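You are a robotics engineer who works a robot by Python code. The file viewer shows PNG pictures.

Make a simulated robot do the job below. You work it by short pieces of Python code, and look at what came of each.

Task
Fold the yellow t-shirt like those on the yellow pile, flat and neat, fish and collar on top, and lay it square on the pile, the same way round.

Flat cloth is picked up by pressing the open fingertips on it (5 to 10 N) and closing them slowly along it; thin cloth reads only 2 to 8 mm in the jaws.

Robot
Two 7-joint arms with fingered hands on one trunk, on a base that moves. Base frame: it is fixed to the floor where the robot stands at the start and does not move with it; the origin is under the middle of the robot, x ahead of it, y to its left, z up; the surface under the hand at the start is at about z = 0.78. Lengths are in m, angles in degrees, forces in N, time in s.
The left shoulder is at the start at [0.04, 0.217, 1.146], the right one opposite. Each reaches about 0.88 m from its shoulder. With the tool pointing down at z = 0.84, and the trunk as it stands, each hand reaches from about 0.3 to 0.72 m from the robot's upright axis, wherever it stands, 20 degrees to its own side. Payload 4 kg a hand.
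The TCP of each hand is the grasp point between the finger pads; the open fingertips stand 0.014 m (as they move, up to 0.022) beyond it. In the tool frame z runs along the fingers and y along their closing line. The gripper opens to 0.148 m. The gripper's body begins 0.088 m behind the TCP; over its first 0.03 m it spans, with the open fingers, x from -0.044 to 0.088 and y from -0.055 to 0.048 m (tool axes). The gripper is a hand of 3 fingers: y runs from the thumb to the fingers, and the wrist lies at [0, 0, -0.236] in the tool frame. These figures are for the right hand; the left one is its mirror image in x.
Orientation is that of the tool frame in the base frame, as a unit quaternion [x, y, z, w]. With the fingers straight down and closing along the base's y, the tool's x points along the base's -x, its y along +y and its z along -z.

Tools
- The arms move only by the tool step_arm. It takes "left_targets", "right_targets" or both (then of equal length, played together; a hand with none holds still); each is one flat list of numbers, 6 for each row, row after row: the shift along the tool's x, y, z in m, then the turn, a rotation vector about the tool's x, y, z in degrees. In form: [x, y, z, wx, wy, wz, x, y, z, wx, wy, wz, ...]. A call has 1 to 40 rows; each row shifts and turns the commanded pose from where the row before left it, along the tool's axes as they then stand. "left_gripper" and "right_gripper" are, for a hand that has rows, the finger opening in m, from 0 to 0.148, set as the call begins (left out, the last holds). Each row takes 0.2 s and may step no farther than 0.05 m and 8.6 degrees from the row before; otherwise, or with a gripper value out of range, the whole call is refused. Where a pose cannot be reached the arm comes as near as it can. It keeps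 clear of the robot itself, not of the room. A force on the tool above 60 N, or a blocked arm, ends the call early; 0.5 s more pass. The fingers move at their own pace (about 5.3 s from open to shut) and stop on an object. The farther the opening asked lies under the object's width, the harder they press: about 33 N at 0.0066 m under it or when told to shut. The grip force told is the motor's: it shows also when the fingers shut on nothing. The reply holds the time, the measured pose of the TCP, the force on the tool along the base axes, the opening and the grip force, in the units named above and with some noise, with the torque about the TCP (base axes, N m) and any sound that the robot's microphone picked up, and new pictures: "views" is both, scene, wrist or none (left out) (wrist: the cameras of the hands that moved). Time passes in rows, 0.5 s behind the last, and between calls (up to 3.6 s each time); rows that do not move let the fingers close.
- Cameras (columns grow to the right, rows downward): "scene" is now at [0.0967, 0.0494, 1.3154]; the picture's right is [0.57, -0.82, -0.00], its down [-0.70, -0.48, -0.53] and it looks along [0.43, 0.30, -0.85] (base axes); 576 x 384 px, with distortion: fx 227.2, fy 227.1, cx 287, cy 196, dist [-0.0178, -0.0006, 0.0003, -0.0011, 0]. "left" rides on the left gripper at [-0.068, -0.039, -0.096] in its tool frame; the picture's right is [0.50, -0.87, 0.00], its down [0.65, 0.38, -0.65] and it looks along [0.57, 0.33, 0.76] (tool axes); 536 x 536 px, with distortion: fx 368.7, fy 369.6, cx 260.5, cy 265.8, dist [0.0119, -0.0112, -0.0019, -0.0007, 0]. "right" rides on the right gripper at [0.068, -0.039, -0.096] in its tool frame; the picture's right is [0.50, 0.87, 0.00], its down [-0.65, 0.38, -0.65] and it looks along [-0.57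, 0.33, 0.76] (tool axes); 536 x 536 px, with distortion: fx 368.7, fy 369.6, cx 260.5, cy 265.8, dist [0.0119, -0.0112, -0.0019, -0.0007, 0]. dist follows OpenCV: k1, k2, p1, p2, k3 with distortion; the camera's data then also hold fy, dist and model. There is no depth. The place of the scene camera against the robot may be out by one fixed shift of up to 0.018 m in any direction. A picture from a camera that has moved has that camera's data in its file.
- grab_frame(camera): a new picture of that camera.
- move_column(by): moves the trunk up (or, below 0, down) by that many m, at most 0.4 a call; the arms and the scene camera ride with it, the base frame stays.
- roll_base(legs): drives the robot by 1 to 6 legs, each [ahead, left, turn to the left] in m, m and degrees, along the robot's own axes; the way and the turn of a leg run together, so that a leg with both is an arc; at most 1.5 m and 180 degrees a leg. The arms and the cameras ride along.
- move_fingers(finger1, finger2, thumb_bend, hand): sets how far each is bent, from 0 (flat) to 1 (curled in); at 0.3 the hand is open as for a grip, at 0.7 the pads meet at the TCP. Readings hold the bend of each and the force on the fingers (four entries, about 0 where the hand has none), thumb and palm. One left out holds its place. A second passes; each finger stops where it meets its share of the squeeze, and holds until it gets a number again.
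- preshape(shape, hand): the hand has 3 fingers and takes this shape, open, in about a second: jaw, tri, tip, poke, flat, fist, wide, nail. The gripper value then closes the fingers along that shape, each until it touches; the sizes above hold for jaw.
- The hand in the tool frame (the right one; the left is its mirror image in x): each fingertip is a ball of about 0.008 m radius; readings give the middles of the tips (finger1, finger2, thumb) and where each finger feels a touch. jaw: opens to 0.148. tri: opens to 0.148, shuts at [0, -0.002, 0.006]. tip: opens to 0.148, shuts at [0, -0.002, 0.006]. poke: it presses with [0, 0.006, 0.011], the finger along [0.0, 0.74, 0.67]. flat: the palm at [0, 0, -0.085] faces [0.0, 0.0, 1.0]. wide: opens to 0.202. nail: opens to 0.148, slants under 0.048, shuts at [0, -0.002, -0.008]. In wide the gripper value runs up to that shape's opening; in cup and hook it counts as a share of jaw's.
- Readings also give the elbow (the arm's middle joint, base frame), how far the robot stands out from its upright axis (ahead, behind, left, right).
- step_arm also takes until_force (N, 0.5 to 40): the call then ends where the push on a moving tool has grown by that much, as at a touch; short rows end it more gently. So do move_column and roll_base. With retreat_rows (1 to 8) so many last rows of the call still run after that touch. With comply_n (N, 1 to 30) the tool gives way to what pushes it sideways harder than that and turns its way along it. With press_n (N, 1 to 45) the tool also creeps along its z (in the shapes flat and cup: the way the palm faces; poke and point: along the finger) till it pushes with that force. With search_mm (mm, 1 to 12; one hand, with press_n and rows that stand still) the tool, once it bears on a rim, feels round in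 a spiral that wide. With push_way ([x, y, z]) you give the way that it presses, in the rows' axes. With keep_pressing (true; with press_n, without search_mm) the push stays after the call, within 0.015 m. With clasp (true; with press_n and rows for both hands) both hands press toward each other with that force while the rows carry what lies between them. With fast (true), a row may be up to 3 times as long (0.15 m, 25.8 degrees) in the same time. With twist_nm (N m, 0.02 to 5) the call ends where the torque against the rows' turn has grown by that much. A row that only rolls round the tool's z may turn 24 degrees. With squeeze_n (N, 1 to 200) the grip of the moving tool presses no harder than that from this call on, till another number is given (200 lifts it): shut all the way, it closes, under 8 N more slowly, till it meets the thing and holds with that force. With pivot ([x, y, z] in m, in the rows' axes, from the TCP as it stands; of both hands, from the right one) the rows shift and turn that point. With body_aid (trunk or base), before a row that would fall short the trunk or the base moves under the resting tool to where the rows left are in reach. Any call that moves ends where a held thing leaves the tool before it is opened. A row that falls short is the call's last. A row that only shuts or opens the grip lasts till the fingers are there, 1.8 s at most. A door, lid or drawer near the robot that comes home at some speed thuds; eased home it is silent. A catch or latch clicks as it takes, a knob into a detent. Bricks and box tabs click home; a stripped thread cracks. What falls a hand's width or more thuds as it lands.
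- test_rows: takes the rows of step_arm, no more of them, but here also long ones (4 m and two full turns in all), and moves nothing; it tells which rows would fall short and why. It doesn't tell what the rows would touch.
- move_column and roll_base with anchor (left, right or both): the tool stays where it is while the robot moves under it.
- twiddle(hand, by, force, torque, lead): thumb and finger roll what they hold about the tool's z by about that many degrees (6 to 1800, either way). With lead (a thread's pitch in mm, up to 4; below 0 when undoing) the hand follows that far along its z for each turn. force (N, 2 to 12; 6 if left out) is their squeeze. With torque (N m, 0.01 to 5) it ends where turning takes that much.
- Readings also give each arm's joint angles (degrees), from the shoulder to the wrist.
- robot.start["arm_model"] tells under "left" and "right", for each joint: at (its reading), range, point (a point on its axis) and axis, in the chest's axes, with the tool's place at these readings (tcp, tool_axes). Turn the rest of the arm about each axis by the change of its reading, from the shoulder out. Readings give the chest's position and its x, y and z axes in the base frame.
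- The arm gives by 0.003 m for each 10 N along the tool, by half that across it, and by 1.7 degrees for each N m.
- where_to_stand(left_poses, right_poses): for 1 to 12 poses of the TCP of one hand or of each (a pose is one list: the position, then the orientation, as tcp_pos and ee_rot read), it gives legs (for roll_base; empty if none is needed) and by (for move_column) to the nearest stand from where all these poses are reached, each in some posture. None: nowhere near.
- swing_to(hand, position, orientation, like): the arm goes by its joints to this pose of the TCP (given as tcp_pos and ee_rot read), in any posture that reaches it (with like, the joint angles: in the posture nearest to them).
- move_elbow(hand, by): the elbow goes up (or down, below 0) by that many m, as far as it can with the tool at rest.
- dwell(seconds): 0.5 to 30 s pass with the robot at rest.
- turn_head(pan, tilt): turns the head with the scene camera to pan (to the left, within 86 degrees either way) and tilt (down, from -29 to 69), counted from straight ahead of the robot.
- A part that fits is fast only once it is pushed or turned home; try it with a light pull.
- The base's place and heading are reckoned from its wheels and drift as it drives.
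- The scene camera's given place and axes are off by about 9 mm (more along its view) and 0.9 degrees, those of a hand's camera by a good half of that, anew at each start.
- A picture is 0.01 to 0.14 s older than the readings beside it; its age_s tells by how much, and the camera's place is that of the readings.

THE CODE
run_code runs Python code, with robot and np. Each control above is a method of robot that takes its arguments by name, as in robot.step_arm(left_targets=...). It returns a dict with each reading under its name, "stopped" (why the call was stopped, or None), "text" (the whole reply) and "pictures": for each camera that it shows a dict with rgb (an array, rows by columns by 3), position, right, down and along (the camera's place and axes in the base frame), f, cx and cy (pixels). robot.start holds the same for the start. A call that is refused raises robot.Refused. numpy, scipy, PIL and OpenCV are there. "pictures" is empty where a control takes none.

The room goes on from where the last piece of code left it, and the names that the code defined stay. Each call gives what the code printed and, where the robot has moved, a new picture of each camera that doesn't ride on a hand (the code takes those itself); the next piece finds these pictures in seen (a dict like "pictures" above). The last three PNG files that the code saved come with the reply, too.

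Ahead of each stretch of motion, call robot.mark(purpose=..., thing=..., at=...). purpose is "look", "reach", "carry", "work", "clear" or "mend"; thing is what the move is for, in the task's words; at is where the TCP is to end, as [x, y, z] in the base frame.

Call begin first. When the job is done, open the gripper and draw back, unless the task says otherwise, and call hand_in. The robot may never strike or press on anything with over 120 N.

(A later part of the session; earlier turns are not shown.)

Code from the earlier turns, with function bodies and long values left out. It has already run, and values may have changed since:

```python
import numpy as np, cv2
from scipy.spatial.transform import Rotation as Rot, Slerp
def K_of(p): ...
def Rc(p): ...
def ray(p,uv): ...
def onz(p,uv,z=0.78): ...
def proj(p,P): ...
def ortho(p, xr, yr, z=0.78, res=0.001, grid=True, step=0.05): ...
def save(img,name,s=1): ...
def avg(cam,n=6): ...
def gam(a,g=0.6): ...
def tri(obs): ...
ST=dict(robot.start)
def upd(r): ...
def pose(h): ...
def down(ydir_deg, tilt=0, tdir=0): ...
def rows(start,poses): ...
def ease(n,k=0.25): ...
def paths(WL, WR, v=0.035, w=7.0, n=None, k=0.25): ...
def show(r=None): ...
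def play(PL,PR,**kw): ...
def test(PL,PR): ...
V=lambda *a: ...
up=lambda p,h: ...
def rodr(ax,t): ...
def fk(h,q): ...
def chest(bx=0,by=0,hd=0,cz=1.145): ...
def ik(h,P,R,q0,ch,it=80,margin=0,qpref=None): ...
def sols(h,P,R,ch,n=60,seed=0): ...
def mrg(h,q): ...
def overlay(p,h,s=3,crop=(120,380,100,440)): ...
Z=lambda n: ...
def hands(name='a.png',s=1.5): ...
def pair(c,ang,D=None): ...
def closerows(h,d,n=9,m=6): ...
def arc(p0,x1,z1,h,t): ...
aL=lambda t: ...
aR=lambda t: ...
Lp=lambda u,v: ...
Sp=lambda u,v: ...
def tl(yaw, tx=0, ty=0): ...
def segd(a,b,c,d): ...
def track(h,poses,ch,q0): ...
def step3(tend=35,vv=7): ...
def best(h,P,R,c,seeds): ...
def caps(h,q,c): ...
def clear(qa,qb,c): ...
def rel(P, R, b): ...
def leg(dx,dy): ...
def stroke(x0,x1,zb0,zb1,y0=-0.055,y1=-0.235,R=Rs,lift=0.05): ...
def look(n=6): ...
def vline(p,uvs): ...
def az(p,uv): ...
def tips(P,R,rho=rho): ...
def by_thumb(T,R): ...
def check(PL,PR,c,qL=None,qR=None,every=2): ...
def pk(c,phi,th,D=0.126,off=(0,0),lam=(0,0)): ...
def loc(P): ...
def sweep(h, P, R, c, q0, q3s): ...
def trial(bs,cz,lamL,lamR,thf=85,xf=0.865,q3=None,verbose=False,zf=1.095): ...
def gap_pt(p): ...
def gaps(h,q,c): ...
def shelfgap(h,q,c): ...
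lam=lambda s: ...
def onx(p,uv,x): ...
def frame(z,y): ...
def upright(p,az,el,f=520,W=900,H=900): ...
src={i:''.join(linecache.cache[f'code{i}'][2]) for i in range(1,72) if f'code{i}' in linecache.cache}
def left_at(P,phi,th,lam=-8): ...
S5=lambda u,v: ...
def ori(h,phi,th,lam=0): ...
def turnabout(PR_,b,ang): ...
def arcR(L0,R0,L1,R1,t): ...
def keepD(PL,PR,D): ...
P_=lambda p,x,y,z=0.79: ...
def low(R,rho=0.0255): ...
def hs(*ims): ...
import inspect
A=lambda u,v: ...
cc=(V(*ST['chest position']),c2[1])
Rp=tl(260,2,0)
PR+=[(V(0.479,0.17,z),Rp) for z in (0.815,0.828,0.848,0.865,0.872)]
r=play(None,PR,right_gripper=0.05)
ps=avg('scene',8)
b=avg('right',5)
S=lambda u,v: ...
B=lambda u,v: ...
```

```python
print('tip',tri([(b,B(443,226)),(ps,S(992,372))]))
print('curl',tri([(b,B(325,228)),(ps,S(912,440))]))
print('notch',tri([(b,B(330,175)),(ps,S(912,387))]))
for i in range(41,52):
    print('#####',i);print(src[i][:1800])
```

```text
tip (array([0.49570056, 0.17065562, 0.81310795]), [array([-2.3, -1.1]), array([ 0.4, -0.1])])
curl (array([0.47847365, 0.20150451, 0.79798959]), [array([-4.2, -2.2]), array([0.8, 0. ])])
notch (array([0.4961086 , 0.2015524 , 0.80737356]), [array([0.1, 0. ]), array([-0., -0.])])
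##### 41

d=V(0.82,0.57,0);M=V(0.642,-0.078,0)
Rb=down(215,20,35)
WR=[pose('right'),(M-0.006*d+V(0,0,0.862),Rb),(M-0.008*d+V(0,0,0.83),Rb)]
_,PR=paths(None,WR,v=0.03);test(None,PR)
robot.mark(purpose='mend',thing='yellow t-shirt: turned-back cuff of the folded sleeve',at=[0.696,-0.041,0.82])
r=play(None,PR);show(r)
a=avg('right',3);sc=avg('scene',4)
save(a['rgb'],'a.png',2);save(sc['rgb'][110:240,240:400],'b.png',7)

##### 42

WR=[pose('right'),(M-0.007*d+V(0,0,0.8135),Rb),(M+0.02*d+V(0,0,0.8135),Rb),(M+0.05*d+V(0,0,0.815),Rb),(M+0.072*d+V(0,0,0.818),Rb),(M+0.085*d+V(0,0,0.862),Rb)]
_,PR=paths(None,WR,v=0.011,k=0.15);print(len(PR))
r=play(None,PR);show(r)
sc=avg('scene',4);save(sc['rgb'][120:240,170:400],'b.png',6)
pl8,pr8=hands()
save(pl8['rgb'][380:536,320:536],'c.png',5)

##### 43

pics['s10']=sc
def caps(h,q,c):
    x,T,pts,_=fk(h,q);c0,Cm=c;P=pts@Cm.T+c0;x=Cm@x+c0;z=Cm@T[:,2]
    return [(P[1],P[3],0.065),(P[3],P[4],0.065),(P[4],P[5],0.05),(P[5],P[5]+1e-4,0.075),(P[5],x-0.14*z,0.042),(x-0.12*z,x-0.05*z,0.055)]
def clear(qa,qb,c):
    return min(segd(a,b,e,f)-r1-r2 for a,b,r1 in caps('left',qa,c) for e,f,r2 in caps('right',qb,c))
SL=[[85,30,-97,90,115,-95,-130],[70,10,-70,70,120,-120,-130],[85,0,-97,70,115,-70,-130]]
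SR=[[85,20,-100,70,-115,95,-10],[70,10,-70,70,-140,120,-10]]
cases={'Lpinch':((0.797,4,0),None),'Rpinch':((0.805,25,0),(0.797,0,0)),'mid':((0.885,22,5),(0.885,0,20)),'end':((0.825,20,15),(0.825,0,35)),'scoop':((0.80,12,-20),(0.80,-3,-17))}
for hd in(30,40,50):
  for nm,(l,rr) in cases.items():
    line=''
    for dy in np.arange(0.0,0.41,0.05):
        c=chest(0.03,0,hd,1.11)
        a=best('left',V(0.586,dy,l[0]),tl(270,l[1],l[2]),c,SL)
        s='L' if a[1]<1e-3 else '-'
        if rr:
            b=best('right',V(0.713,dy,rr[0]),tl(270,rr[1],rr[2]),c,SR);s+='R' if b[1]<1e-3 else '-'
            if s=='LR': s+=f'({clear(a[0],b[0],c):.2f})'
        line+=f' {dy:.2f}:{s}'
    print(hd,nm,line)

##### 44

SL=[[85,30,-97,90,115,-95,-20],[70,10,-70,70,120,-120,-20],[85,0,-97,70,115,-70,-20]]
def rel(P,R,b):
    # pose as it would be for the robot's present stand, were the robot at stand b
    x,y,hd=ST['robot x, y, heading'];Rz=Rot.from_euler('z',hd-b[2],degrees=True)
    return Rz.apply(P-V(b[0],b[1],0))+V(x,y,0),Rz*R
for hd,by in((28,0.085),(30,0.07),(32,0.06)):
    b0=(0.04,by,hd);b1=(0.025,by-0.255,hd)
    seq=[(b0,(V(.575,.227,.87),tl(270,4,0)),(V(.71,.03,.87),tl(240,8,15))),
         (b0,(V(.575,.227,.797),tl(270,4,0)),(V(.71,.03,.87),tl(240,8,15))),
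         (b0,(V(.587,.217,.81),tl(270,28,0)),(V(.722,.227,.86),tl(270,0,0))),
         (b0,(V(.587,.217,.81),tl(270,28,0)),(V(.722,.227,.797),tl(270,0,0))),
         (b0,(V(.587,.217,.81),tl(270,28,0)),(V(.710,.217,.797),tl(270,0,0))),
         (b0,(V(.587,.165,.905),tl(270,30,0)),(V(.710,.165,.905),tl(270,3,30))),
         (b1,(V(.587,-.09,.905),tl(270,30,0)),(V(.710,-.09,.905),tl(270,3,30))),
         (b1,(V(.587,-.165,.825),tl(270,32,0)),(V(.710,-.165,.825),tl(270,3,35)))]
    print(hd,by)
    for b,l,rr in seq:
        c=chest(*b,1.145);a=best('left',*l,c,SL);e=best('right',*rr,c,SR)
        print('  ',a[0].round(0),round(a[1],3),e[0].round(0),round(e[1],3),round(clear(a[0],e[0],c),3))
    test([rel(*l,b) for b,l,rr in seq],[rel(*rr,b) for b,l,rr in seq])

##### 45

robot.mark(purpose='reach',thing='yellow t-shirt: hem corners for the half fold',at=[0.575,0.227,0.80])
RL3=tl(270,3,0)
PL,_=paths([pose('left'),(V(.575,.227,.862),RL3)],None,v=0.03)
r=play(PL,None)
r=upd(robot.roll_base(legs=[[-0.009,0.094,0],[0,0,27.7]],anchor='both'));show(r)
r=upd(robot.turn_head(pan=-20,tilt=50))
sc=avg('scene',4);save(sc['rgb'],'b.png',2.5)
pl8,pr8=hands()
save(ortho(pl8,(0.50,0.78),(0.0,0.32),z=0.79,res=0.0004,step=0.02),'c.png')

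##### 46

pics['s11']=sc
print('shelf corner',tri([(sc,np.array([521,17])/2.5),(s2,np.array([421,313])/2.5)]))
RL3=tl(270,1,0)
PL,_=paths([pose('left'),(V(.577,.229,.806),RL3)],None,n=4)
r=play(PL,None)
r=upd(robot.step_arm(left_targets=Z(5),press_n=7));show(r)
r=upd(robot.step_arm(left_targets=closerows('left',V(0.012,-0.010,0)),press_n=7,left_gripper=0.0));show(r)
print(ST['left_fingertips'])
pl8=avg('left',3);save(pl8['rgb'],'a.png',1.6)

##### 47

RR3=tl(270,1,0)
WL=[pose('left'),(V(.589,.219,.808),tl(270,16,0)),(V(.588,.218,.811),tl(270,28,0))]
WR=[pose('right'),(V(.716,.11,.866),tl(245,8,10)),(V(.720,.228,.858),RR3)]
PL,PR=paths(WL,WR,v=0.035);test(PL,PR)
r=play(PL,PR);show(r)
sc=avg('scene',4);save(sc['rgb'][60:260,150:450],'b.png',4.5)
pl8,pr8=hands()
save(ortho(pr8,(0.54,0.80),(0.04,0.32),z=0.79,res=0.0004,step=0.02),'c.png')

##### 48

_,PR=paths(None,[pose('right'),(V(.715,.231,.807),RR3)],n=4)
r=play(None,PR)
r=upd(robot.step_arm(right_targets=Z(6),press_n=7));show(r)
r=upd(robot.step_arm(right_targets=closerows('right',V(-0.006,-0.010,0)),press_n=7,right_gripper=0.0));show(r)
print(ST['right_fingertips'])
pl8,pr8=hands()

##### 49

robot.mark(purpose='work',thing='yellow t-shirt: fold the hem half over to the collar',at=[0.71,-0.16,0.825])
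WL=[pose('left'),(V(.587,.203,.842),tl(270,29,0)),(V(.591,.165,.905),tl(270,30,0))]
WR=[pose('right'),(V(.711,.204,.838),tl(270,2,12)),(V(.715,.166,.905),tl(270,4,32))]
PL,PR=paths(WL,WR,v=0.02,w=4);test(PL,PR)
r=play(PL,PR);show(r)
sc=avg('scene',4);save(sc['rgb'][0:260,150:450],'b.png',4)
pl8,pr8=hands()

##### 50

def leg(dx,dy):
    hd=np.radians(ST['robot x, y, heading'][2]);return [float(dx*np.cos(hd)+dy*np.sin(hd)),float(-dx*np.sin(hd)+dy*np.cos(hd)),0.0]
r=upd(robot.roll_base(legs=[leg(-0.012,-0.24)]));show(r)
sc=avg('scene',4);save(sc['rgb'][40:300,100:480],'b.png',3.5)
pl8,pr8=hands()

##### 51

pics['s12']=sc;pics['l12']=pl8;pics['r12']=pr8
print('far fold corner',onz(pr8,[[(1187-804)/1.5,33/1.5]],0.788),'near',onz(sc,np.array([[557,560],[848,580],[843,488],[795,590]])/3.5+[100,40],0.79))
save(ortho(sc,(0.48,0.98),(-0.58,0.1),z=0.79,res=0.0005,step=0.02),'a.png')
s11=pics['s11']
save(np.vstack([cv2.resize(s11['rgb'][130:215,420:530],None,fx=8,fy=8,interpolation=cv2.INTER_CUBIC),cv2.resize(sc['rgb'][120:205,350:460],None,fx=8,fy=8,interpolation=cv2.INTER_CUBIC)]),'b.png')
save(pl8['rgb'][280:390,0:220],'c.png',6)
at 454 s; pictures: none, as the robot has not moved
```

```python
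save(gam(ps['rgb'][:, :260],0.7),'a.png',3)
print(onz(ps,np.array([[130,525],[0,665],[200,545],[0,395],[385,725]])/2.5,0.0).round(2))
print({k:v for k,v in ST.items() if 'stands' in k or 'out' in k})
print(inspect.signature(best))
SL=[[85,30,-97,90,115,-95,-20],[70,10,-70,70,120,-120,-20],[85,0,-97,70,115,-70,-20],[101.6, 28.9, -116.2, 78.3, 124.1, -81.6, -29.9]]
SR=[[85,20,-100,70,-115,95,-10],[70,10,-70,70,-140,120,-10],[102,29,-110,119,-114,86,-18]]
def Rw(az,tv=0,tu=0):  # tool down in a frame turned by az: lean tv across (outward), tu along (toward the hem)
    return Rot.from_euler('z',az,degrees=True)*tl(270,tv,tu)
for bx,by,hd in((0.03,0.40,18),(0.03,0.44,18),(0.02,0.42,24),(0.04,0.36,24),(0.04,0.33,30),(0.04,0.38,30)):
    c=chest(bx,by,hd,1.127);print(bx,by,hd)
    for nm,l,rr in(('Lpinch',(V(.563,.505,.797),Rw(-14,1,-4)),(V(.68,.33,.87),Rw(-20,6,10))),
               ('Rpinch',(V(.563,.50,.81),Rw(-14,28,0)),(V(.686,.478,.797),Rw(-12,0,-3))),
               ('up',(V(.548,.44,.905),Rw(-12,30,0)),(V(.671,.417,.905),Rw(-12,3,30))),
               ('mid',(V(.51,.30,.93),Rw(-11,30,0)),(V(.633,.277,.93),Rw(-11,3,30))),
               ('end',(V(.465,.11,.83),Rw(-9,30,0)),(V(.589,.09,.83),Rw(-9,3,33))),
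               ('fold',(V(.487,.305,.80),Rw(-9,18,-30)),(V(.612,.285,.80),Rw(-9,0,-27)))):
        a_=best('left',*l,c,SL);e=best('right',*rr,c,SR)
        print('  ',nm,a_[0].round(0),round(a_[1],3),e[0].round(0),round(e[1],3),'gap',round(clear(a_[0],e[0],c),3),'shelf %.3f %.3f'%(shelfgap('left',a_[0],c),shelfgap('right',e[0],c)))
```

```text
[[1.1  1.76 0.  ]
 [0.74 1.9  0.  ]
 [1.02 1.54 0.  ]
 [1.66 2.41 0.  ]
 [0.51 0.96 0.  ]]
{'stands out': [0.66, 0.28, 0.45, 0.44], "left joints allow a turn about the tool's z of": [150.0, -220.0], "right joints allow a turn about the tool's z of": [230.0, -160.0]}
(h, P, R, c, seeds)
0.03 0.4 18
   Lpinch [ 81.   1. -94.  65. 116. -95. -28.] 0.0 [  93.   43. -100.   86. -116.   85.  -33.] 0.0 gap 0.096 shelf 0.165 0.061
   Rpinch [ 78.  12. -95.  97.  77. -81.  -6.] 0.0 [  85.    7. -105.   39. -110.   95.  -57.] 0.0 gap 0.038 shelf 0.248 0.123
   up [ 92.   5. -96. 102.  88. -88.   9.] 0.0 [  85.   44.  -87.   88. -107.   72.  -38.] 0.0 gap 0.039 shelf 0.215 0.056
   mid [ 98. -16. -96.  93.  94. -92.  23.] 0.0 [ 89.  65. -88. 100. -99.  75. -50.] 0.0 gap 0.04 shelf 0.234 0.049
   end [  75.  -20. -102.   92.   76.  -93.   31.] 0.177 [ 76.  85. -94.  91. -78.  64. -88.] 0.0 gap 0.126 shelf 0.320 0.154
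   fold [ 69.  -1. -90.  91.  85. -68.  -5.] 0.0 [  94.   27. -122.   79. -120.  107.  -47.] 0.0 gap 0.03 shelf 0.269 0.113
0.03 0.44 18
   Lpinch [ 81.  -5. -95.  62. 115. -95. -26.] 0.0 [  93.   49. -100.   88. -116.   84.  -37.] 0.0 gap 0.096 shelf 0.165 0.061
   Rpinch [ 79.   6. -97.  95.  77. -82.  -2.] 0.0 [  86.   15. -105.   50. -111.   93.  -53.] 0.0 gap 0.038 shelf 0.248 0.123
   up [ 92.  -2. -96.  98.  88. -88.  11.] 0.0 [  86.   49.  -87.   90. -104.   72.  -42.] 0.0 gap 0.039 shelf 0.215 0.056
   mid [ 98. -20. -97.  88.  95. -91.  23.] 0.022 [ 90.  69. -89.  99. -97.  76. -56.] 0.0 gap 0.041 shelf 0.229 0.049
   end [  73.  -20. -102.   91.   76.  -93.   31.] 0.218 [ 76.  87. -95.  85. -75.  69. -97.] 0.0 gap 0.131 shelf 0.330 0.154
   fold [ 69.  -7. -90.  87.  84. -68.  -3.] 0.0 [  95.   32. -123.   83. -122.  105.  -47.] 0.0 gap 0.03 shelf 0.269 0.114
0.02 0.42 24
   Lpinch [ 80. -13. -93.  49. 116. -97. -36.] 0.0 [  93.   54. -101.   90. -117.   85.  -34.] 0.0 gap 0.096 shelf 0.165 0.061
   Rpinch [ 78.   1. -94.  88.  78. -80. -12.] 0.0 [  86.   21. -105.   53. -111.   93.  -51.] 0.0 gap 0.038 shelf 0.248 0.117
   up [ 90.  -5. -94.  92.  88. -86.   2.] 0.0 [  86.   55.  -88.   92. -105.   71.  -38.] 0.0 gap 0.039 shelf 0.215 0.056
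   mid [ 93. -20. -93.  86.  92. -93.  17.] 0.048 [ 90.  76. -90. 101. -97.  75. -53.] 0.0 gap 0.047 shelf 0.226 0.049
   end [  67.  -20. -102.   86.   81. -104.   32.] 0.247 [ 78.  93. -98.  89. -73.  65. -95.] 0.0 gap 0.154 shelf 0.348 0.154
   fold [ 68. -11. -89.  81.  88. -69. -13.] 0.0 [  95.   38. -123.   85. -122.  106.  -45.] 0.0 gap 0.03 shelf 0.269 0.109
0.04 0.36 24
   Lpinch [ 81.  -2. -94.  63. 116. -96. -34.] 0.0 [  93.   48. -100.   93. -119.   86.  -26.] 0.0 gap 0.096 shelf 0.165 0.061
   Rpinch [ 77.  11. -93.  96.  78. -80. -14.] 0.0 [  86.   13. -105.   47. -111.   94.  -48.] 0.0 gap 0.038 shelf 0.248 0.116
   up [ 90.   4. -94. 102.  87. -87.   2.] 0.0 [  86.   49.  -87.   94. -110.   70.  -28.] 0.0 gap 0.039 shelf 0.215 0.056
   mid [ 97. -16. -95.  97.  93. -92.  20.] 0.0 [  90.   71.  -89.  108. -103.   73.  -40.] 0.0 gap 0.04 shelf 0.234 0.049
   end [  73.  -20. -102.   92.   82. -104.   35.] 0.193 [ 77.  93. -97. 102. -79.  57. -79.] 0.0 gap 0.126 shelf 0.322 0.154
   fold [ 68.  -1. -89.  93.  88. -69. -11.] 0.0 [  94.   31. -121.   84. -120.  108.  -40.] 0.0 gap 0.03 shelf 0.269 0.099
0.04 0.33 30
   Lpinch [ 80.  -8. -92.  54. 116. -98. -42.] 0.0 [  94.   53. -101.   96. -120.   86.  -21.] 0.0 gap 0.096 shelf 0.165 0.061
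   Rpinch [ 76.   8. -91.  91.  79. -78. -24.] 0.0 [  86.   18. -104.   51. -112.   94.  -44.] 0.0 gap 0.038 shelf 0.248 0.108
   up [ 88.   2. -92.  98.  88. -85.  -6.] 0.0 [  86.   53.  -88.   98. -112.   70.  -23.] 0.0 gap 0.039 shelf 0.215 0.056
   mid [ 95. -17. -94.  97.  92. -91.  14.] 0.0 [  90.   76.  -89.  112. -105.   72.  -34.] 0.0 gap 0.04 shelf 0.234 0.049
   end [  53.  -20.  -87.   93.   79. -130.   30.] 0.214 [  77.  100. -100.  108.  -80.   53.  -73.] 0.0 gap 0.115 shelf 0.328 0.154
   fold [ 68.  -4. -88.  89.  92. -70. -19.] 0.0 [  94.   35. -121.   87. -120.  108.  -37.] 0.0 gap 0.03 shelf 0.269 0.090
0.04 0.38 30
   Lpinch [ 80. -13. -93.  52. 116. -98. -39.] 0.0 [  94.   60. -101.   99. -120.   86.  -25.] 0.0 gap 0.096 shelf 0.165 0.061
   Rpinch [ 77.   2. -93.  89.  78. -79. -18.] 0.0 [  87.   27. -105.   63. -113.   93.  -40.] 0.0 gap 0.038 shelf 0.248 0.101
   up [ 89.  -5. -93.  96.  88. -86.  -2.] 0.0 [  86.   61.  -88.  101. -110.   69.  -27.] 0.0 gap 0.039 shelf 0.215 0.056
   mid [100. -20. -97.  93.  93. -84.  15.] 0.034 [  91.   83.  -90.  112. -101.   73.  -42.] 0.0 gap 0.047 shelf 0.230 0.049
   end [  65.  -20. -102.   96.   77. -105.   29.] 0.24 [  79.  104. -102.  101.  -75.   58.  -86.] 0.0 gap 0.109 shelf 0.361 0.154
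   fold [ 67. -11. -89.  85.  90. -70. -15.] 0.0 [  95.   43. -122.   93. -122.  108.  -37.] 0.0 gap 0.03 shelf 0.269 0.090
at 454 s; pictures: a.png
```

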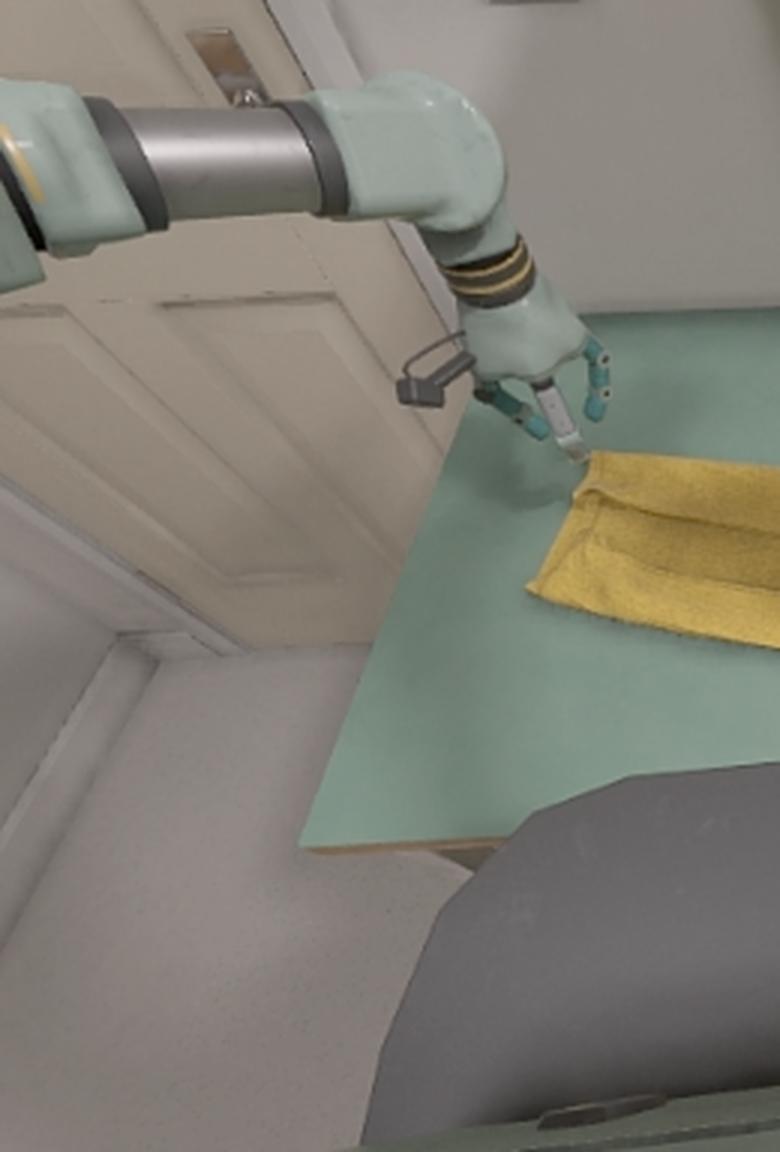

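```python
cases=(('Rpinch',(V(.563,.50,.81),Rw(-14,28,0)),(V(.686,.478,.797),Rw(-12,0,-3))),
               ('end',(V(.465,.11,.83),Rw(-9,30,0)),(V(.589,.09,.83),Rw(-9,3,20))),
               ('end2',(V(.465,.11,.83),Rw(-9,28,-20)),(V(.589,.09,.83),Rw(-9,3,0))),
               ('fold',(V(.487,.305,.80),Rw(-9,18,-30)),(V(.612,.285,.80),Rw(-9,0,-27))))
for hd in(6,12,18,24):
  for nm,l,rr in cases:
    line=''
    for by in np.arange(0.12,0.41,0.04):
        c=chest(0.305+0.058*by-0.275,by,hd,1.127)
        a_=best('left',*l,c,SL);e=best('right',*rr,c,SR)
        s=('L' if a_[1]<1e-3 else '-')+('R' if e[1]<1e-3 else '-')
        if s=='LR': s+=f'({clear(a_[0],e[0],c):.3f},{a_[0][1]:.0f},{e[0][3]:.0f})'
        line+=f' {by:.2f}:{s}'
    print(hd,nm,line)
```

```text
6 Rpinch  0.12:L- 0.16:L- 0.20:L- 0.24:L- 0.28:L- 0.32:L- 0.36:L- 0.40:L-
6 end  0.12:LR(0.039,6,96) 0.16:LR(0.039,-0,98) 0.20:LR(0.039,-7,100) 0.24:LR(0.039,-13,100) 0.28:LR(0.039,-19,100) 0.32:-R 0.36:-R 0.40:-R
6 end2  0.12:LR(0.036,21,87) 0.16:LR(0.036,14,91) 0.20:LR(0.036,7,94) 0.24:LR(0.036,1,97) 0.28:LR(0.036,-6,98) 0.32:LR(0.036,-12,99) 0.36:LR(0.036,-18,99) 0.40:-R
6 fold  0.12:L- 0.16:L- 0.20:L- 0.24:LR(0.030,37,20) 0.28:LR(0.030,31,43) 0.32:LR(0.030,25,55) 0.36:LR(0.030,19,64) 0.40:LR(0.030,12,71)
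12 Rpinch  0.12:L- 0.16:L- 0.20:L- 0.24:L- 0.28:L- 0.32:L- 0.36:L- 0.40:LR(0.038,20,37)
12 end  0.12:LR(0.039,1,102) 0.16:LR(0.039,-5,104) 0.20:LR(0.039,-12,105) 0.24:LR(0.039,-18,106) 0.28:-R 0.32:-R 0.36:-R 0.40:-R
12 end2  0.12:LR(0.036,15,93) 0.16:LR(0.036,8,97) 0.20:LR(0.036,2,100) 0.24:LR(0.036,-5,103) 0.28:LR(0.036,-11,104) 0.32:LR(0.036,-17,104) 0.36:-R 0.40:-R
12 fold  0.12:L- 0.16:L- 0.20:L- 0.24:LR(0.030,29,42) 0.28:LR(0.030,24,55) 0.32:LR(0.030,18,65) 0.36:LR(0.030,12,72) 0.40:LR(0.030,6,78)
18 Rpinch  0.12:L- 0.16:L- 0.20:L- 0.24:L- 0.28:L- 0.32:L- 0.36:LR(0.038,19,38) 0.40:LR(0.038,13,51)
18 end  0.12:LR(0.039,-4,107) 0.16:LR(0.039,-10,109) 0.20:LR(0.039,-17,110) 0.24:-R 0.28:-R 0.32:-R 0.36:-R 0.40:-R
18 end2  0.12:LR(0.036,9,99) 0.16:LR(0.036,3,103) 0.20:LR(0.036,-4,106) 0.24:LR(0.036,-10,108) 0.28:LR(0.036,-16,109) 0.32:-R 0.36:-R 0.40:-R
18 fold  0.12:L- 0.16:L- 0.20:LR(0.030,27,40) 0.24:LR(0.030,22,55) 0.28:LR(0.030,17,65) 0.32:LR(0.030,11,73) 0.36:LR(0.030,6,80) 0.40:LR(0.030,-0,85)
24 Rpinch  0.12:L- 0.16:L- 0.20:L- 0.24:L- 0.28:L- 0.32:LR(0.038,17,37) 0.36:LR(0.038,12,52) 0.40:LR(0.038,7,62)
24 end  0.12:LR(0.039,-9,112) 0.16:LR(0.039,-15,114) 0.20:LR(0.039,-20,115) 0.24:-R 0.28:-R 0.32:-R 0.36:-R 0.40:-R
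24 end2  0.12:LR(0.036,3,105) 0.16:LR(0.036,-3,109) 0.20:LR(0.036,-9,111) 0.24:LR(0.036,-15,113) 0.28:-R 0.32:-R 0.36:-R 0.40:-R
24 fold  0.12:L- 0.16:LR(0.030,24,36) 0.20:LR(0.030,20,53) 0.24:LR(0.030,15,65) 0.28:LR(0.030,10,73) 0.32:LR(0.030,5,81) 0.36:LR(0.030,-1,87) 0.40:LR(0.030,-6,92)
at 454 s; pictures: none, as the robot has not moved
```

```python
robot.mark(purpose='reach',thing='yellow t-shirt: hem corners for the half fold',at=[0.563,0.505,0.80])
RL3=Rw(-14,1,-3);RRw=Rw(-16,4,8)
WL=[pose('left'),(V(.563,.505,.853),RL3)]
WR=[pose('right'),(V(.655,.29,.872),RRw)]
PL,PR=paths(WL,WR,v=0.035);check(PL,PR,cc,every=3);test(PL,PR)
r=play(PL,PR,left_gripper=0.044,right_gripper=0.044)
r=upd(robot.roll_base(legs=[leg(-0.005,0.10),[0,0,18.4]],anchor='both'));show(r)
r=upd(robot.turn_head(pan=-22,tilt=54))
ps=avg('scene',6);a,b=hands('a.png',1.5)
save(gam(ortho(ps,(0.36,0.80),(-0.02,0.6),z=0.787,res=0.0005),0.8),'o.png')
save(gam(ortho(a,(0.48,0.74),(0.34,0.58),z=0.787,res=0.0003,step=0.02),0.7),'b.png')
```

```text
0 [0.573 0.331 0.869] e 0.000 0.000 shelf 0.067 0.152 arm 0.194 [ 101   29 -116   78  124  -81  -31] [ 102   28 -110  115 -113   85  -20]
3 [0.59  0.362 0.866] e 0.000 0.000 shelf 0.090 0.105 arm 0.138 [ 102   35 -117   89  123  -80  -29] [  99   20 -108   96 -110   84  -27]
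6 [0.606 0.393 0.863] e 0.000 0.000 shelf 0.117 0.065 arm 0.114 [ 103   40 -118   98  121  -79  -27] [  96    9 -106   72 -106   83  -37]
7 [0.609 0.397 0.862] e 0.000 0.000 shelf 0.122 0.061 arm 0.114 [ 103   41 -118  100  121  -79  -27] [  95    7 -105   67 -105   83  -39]
every row is in reach
stopped: None t 462.5
left [0.5625, 0.51, 0.8534] z-axis [ 0.01 -0.05 -1.  ] F [0.2, 0.4, 0.4] open 0.0437 grip 0.1 q [98.0, 3.8, -110.3, 78.0, 127.1, -82.8, -27.5] elb [0.368, 0.715, 1.169]
right [0.6557, 0.2955, 0.8724] z-axis [ 0.11  0.12 -0.99] F [0.3, 0.2, -0.2] open 0.0456 grip 0.1 q [100.4, 48.7, -109.5, 97.7, -111.3, 81.4, -31.3] elb [0.485, 0.032, 1.166]
base [0.0505, 0.3854, 18.4] chest [0.0575, 0.3854, 1.1272]
at 464 s; pictures: scene, a.png, o.png, b.png
```

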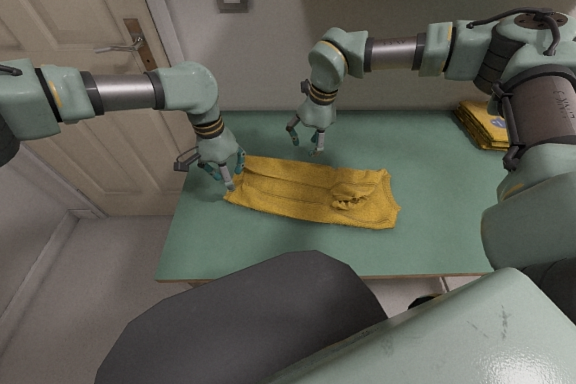

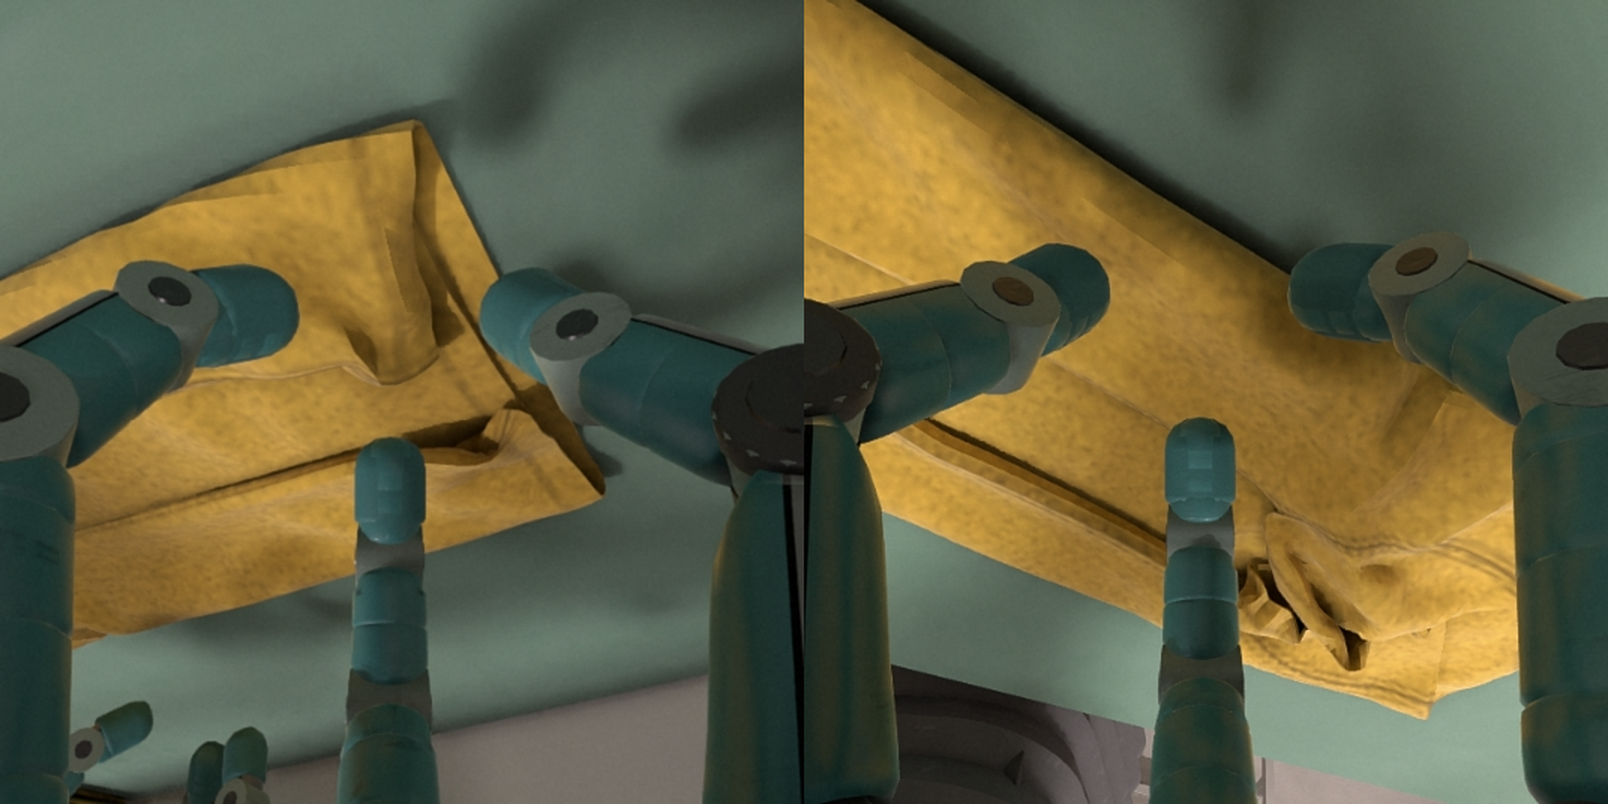

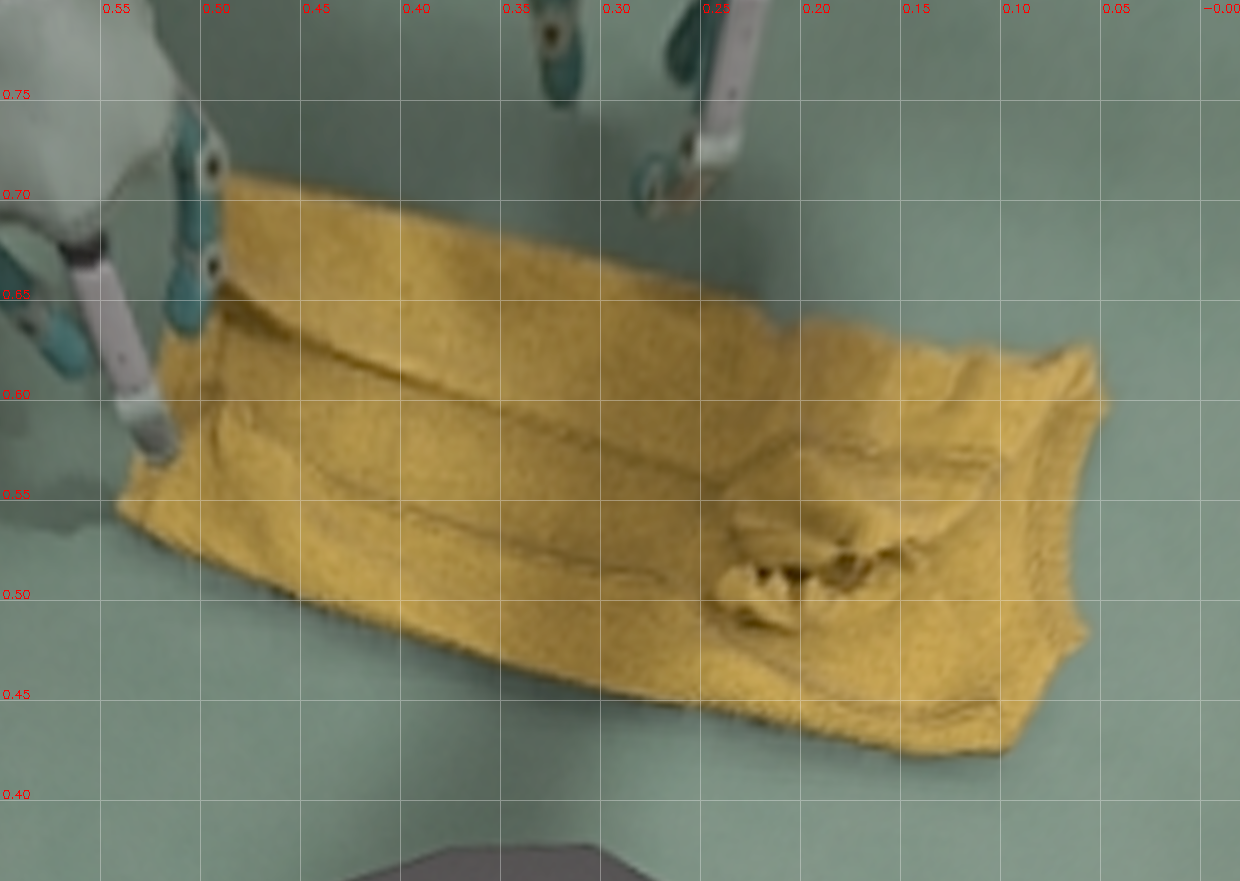

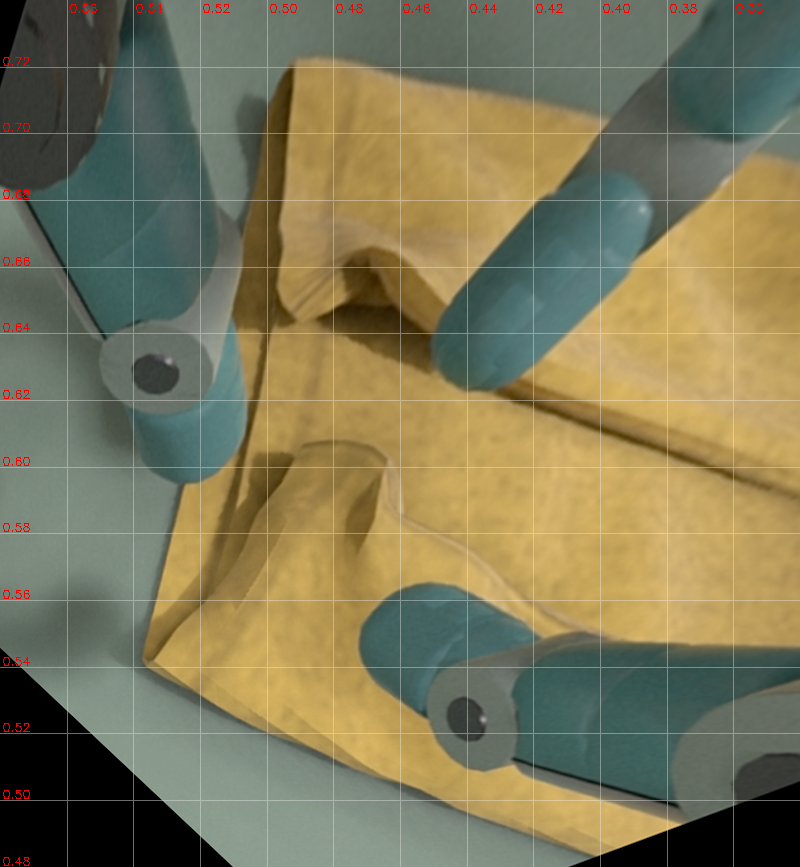

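```python
cA=chest(*ST['robot x, y, heading'],1.127);cA=(V(*ST['chest position']),cA[1])
uh=V(np.sin(np.radians(14)),np.cos(np.radians(14)),0);vh=V(uh[1],-uh[0],0)
RL3=Rw(-14,0,-3)
PL,_=paths([pose('left'),(V(.562,.5105,.806),RL3)],None,n=4)
r=play(PL,None)
r=upd(robot.step_arm(left_targets=Z(5),press_n=7));show(r)
a=avg('left',3);save(gam(a['rgb'],0.8),'b.png',1.4)
r=upd(robot.step_arm(left_targets=closerows('left',0.004*vh-0.009*uh),press_n=7,left_gripper=0.0));show(r)
print(ST['left_fingertips'])
a=avg('left',3);save(gam(a['rgb'],0.8),'a.png',1.6)
```

```text
stopped: None t 467.2
left [0.5605, 0.5117, 0.7973] z-axis [-0.02 -0.05 -1.  ] F [0.2, -0.4, 5.9] open 0.044 grip 0.0 q [91.3, 3.0, -110.9, 74.1, 123.1, -80.9, -30.7] elb [0.372, 0.711, 1.125]
right [0.6553, 0.2953, 0.8724] z-axis [ 0.11  0.12 -0.99] F [0.3, 0.0, -0.2] open 0.0456 grip 0.0 q [100.4, 48.7, -109.5, 97.7, -111.2, 81.4, -31.3] elb [0.485, 0.032, 1.166]
base [0.0505, 0.3854, 18.4] chest [0.0569, 0.3852, 1.1272]
   left_mean force : [0.61, -0.17, 2.17]
   right_mean force : [0.18, 0.29, -0.09]
   left joints allow a turn about the tool's z of : [150.0, -230.0]
stopped: None t 469.7
left [0.5633, 0.5028, 0.7978] z-axis [-0.01 -0.05 -1.  ] F [1.4, 0.5, 4.8] open 0.0027 grip 33.3 q [91.2, 1.7, -110.7, 72.9, 123.3, -81.3, -30.2] elb [0.374, 0.702, 1.125]
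right [0.6554, 0.2953, 0.8722] z-axis [ 0.11  0.12 -0.99] F [0.2, 0.3, -0.1] open 0.0456 grip 0.0 q [100.4, 48.7, -109.5, 97.7, -111.2, 81.4, -31.3] elb [0.485, 0.032, 1.166]
base [0.0505, 0.3854, 18.4] chest [0.0572, 0.3853, 1.1272]
   left_mean force : [1.27, 1.22, 6.36]
   right_mean force : [0.1, 0.29, -0.39]
   left joints allow a turn about the tool's z of : [150.0, -230.0]
[[-0.0094, 0.0061, 0.0022], [0.0103, 0.0077, 0.0064], [-0.0006, -0.0029, 0.005]]
at 470 s; pictures: scene, b.png, a.png
```

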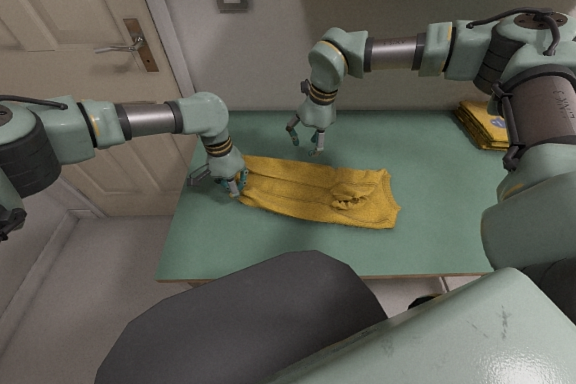

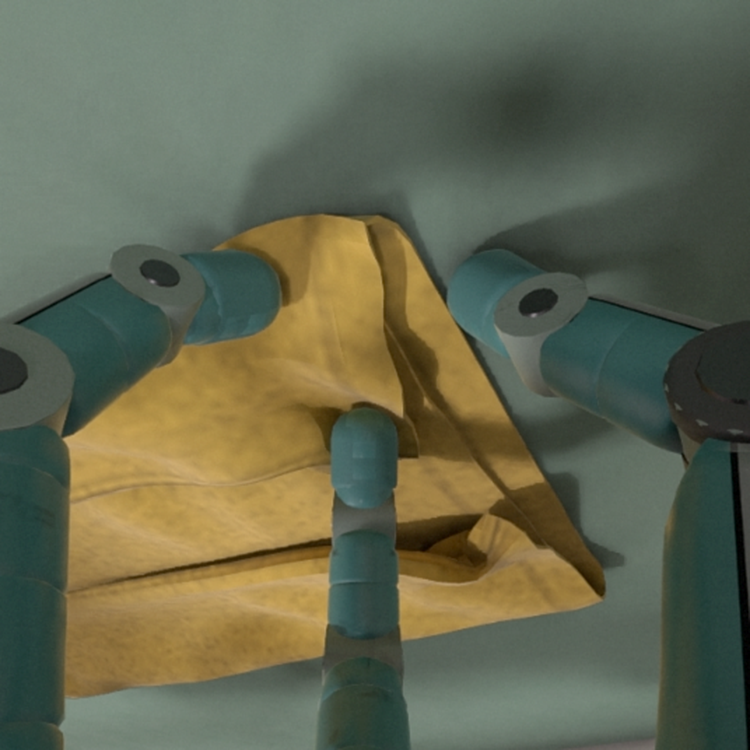

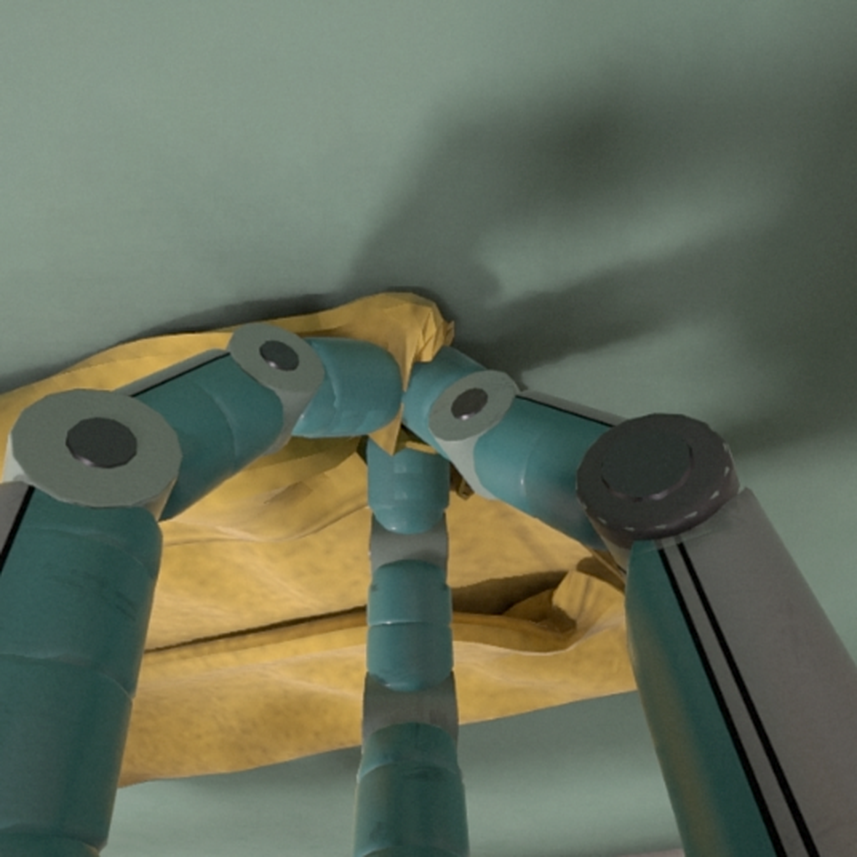

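```python
RR3=Rw(-11,0,-3)
WL=[pose('left'),(V(.562,.503,.808),Rw(-14,16,-2)),(V(.561,.503,.811),Rw(-14,28,0))]
WR=[pose('right'),(V(.678,.40,.868),Rw(-13,2,3)),(V(.687,.478,.846),RR3)]
PL,PR=paths(WL,WR,v=0.03,w=5);check(PL,PR,cA,every=3);test(PL,PR)
r=play(PL,PR);show(r)
ps=avg('scene',4);a,b=hands('a.png',1.5)
save(gam(ortho(b,(0.54,0.78),(0.34,0.58),z=0.787,res=0.0003,step=0.02),0.7),'b.png')
```

```text
0 [0.611 0.405 0.836] e 0.000 0.000 shelf 0.165 0.059 arm 0.107 [  91    3 -111   74  121  -79  -30] [  99   46 -109   94 -110   82  -32]
3 [0.619 0.445 0.838] e 0.000 0.000 shelf 0.197 0.054 arm 0.073 [  93    8 -112   90  101  -68  -18] [  98   30 -109   79 -107   86  -37]
6 [0.624 0.484 0.831] e 0.000 0.000 shelf 0.241 0.069 arm 0.048 [  93   12 -114  102   78  -64   -2] [  94   12 -112   54 -103   93  -48]
7 [0.624 0.49  0.828] e 0.000 0.000 shelf 0.249 0.074 arm 0.047 [  92   12 -114  103   75  -64    1] [  93    8 -112   49 -102   94  -51]
every row is in reach
stopped: None t 472.5
left [0.5601, 0.5034, 0.809] z-axis [ 0.46 -0.11 -0.88] F [0.2, -0.4, 1.1] open 0.0026 grip 33.1 q [91.8, 12.4, -113.1, 104.7, 74.2, -66.6, 2.5] elb [0.349, 0.767, 1.128]
right [0.6876, 0.4791, 0.8465] z-axis [-0.01 -0.05 -1.  ] F [0.2, 0.1, -0.5] open 0.0456 grip 0.1 q [94.2, 9.7, -111.8, 51.8, -103.1, 94.4, -49.2] elb [0.515, 0.275, 1.144]
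base [0.0505, 0.3854, 18.4] chest [0.0575, 0.387, 1.1272]
   left joints allow a turn about the tool's z of : [190.0, -180.0]
   right joints allow a turn about the tool's z of : [230.0, -120.0]
at 473 s; pictures: scene, a.png, b.png
```

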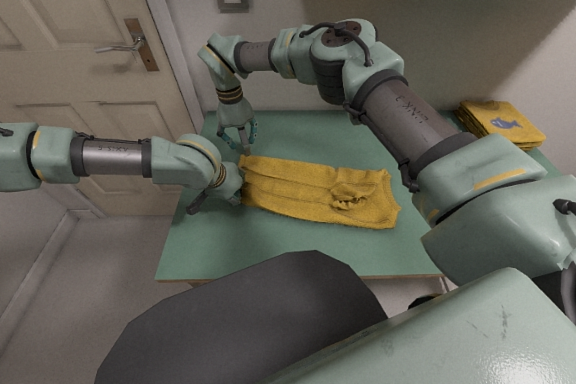

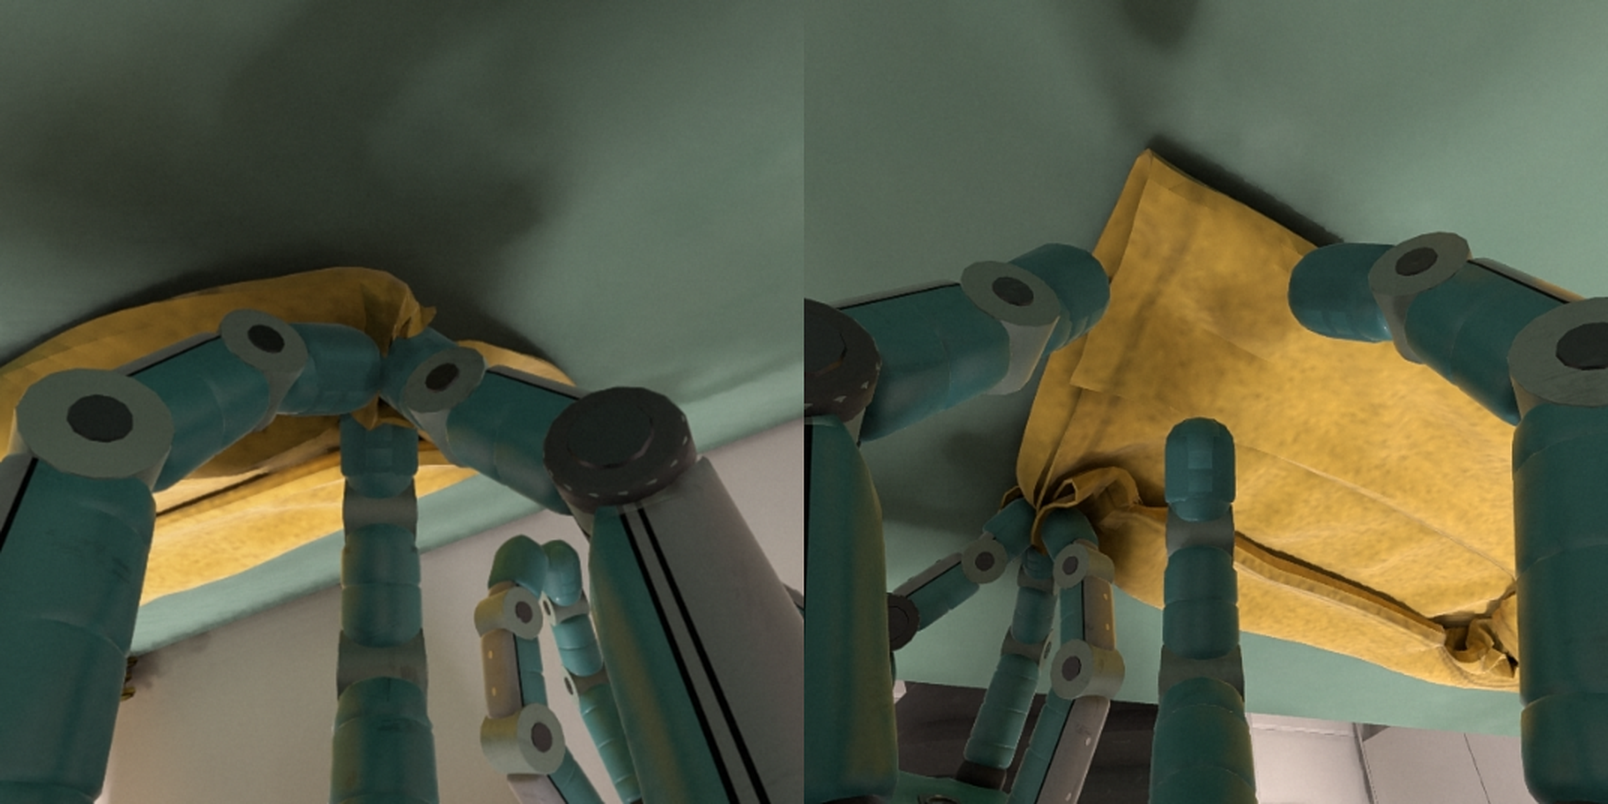

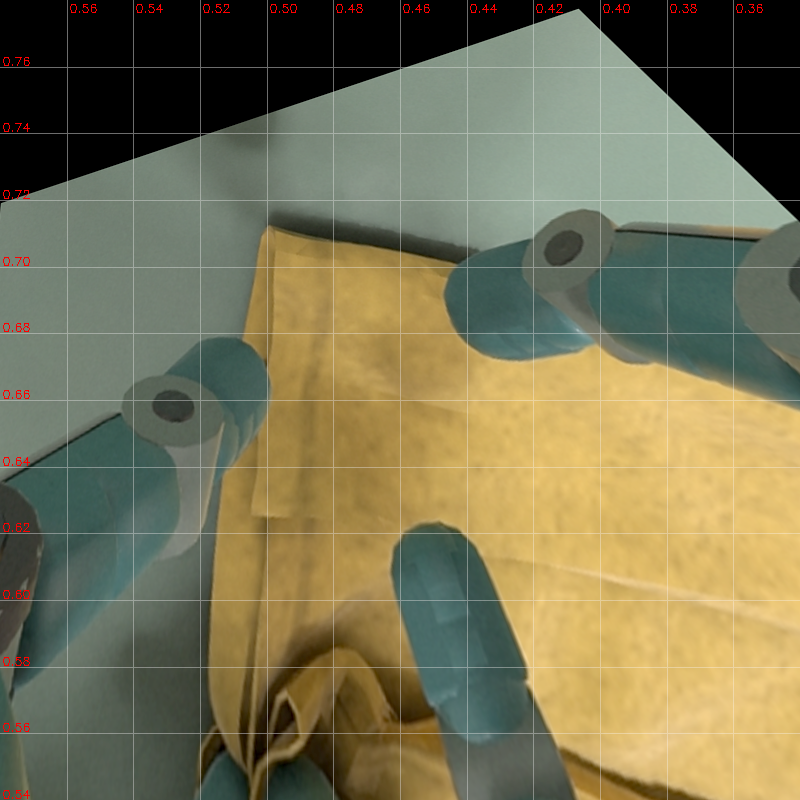

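```python
_,PR=paths(None,[pose('right'),(V(.685,.4835,.806),RR3)],n=4)
r=play(None,PR)
r=upd(robot.step_arm(right_targets=Z(5),press_n=7));show(r)
b=avg('right',3);save(gam(b['rgb'],0.8),'b.png',1.4)
r=upd(robot.step_arm(right_targets=closerows('right',-0.002*vh-0.009*uh),press_n=7,right_gripper=0.0));show(r)
print(ST['right_fingertips'])
a,b=hands('a.png',1.5)
```

```text
stopped: None t 478.2
left [0.5599, 0.5029, 0.8096] z-axis [ 0.46 -0.11 -0.88] F [0.4, -0.9, 1.0] open 0.0026 grip 32.9 q [91.8, 12.3, -113.0, 104.6, 74.3, -66.5, 2.4] elb [0.349, 0.766, 1.128]
right [0.6838, 0.4844, 0.795] z-axis [-0.01 -0.05 -1.  ] F [-0.1, -0.4, 6.7] open 0.0461 grip 0.1 q [88.7, 7.7, -111.8, 48.0, -103.7, 90.2, -48.9] elb [0.511, 0.287, 1.109]
base [0.0505, 0.3854, 18.4] chest [0.0565, 0.3869, 1.1272]
   left_mean force : [0.14, -0.63, 1.15]
   right_mean force : [0.0, -0.21, 2.26]
   right_touch : [None, None, [0.0005, -0.0327, 0.0143]]
   right joints allow a turn about the tool's z of : [230.0, -120.0]
stopped: None t 480.8
left [0.5602, 0.503, 0.8095] z-axis [ 0.46 -0.11 -0.88] F [0.2, -0.7, 1.2] open 0.0027 grip 33.2 q [91.8, 12.3, -113.0, 104.6, 74.3, -66.6, 2.4] elb [0.349, 0.766, 1.128]
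right [0.6801, 0.4763, 0.7941] z-axis [-0.01 -0.05 -1.  ] F [1.1, 2.2, 4.5] open 0.0054 grip 33.3 q [89.2, 10.1, -111.7, 52.7, -104.4, 89.0, -46.0] elb [0.515, 0.273, 1.112]
base [0.0505, 0.3854, 18.4] chest [0.057, 0.3871, 1.1272]
   left_mean force : [0.18, -0.67, 1.13]
   right_mean force : [1.13, 2.71, 6.21]
   right_touch : [[0.008, 0.0011, 0.015], None, [-0.0012, -0.0066, 0.0149]]
   right joints allow a turn about the tool's z of : [220.0, -120.0]
[[0.0066, 0.0074, 0.0057], [-0.0124, 0.0062, -0.0002], [0.0003, -0.0059, 0.006]]
at 481 s; pictures: scene, b.png, a.png
```

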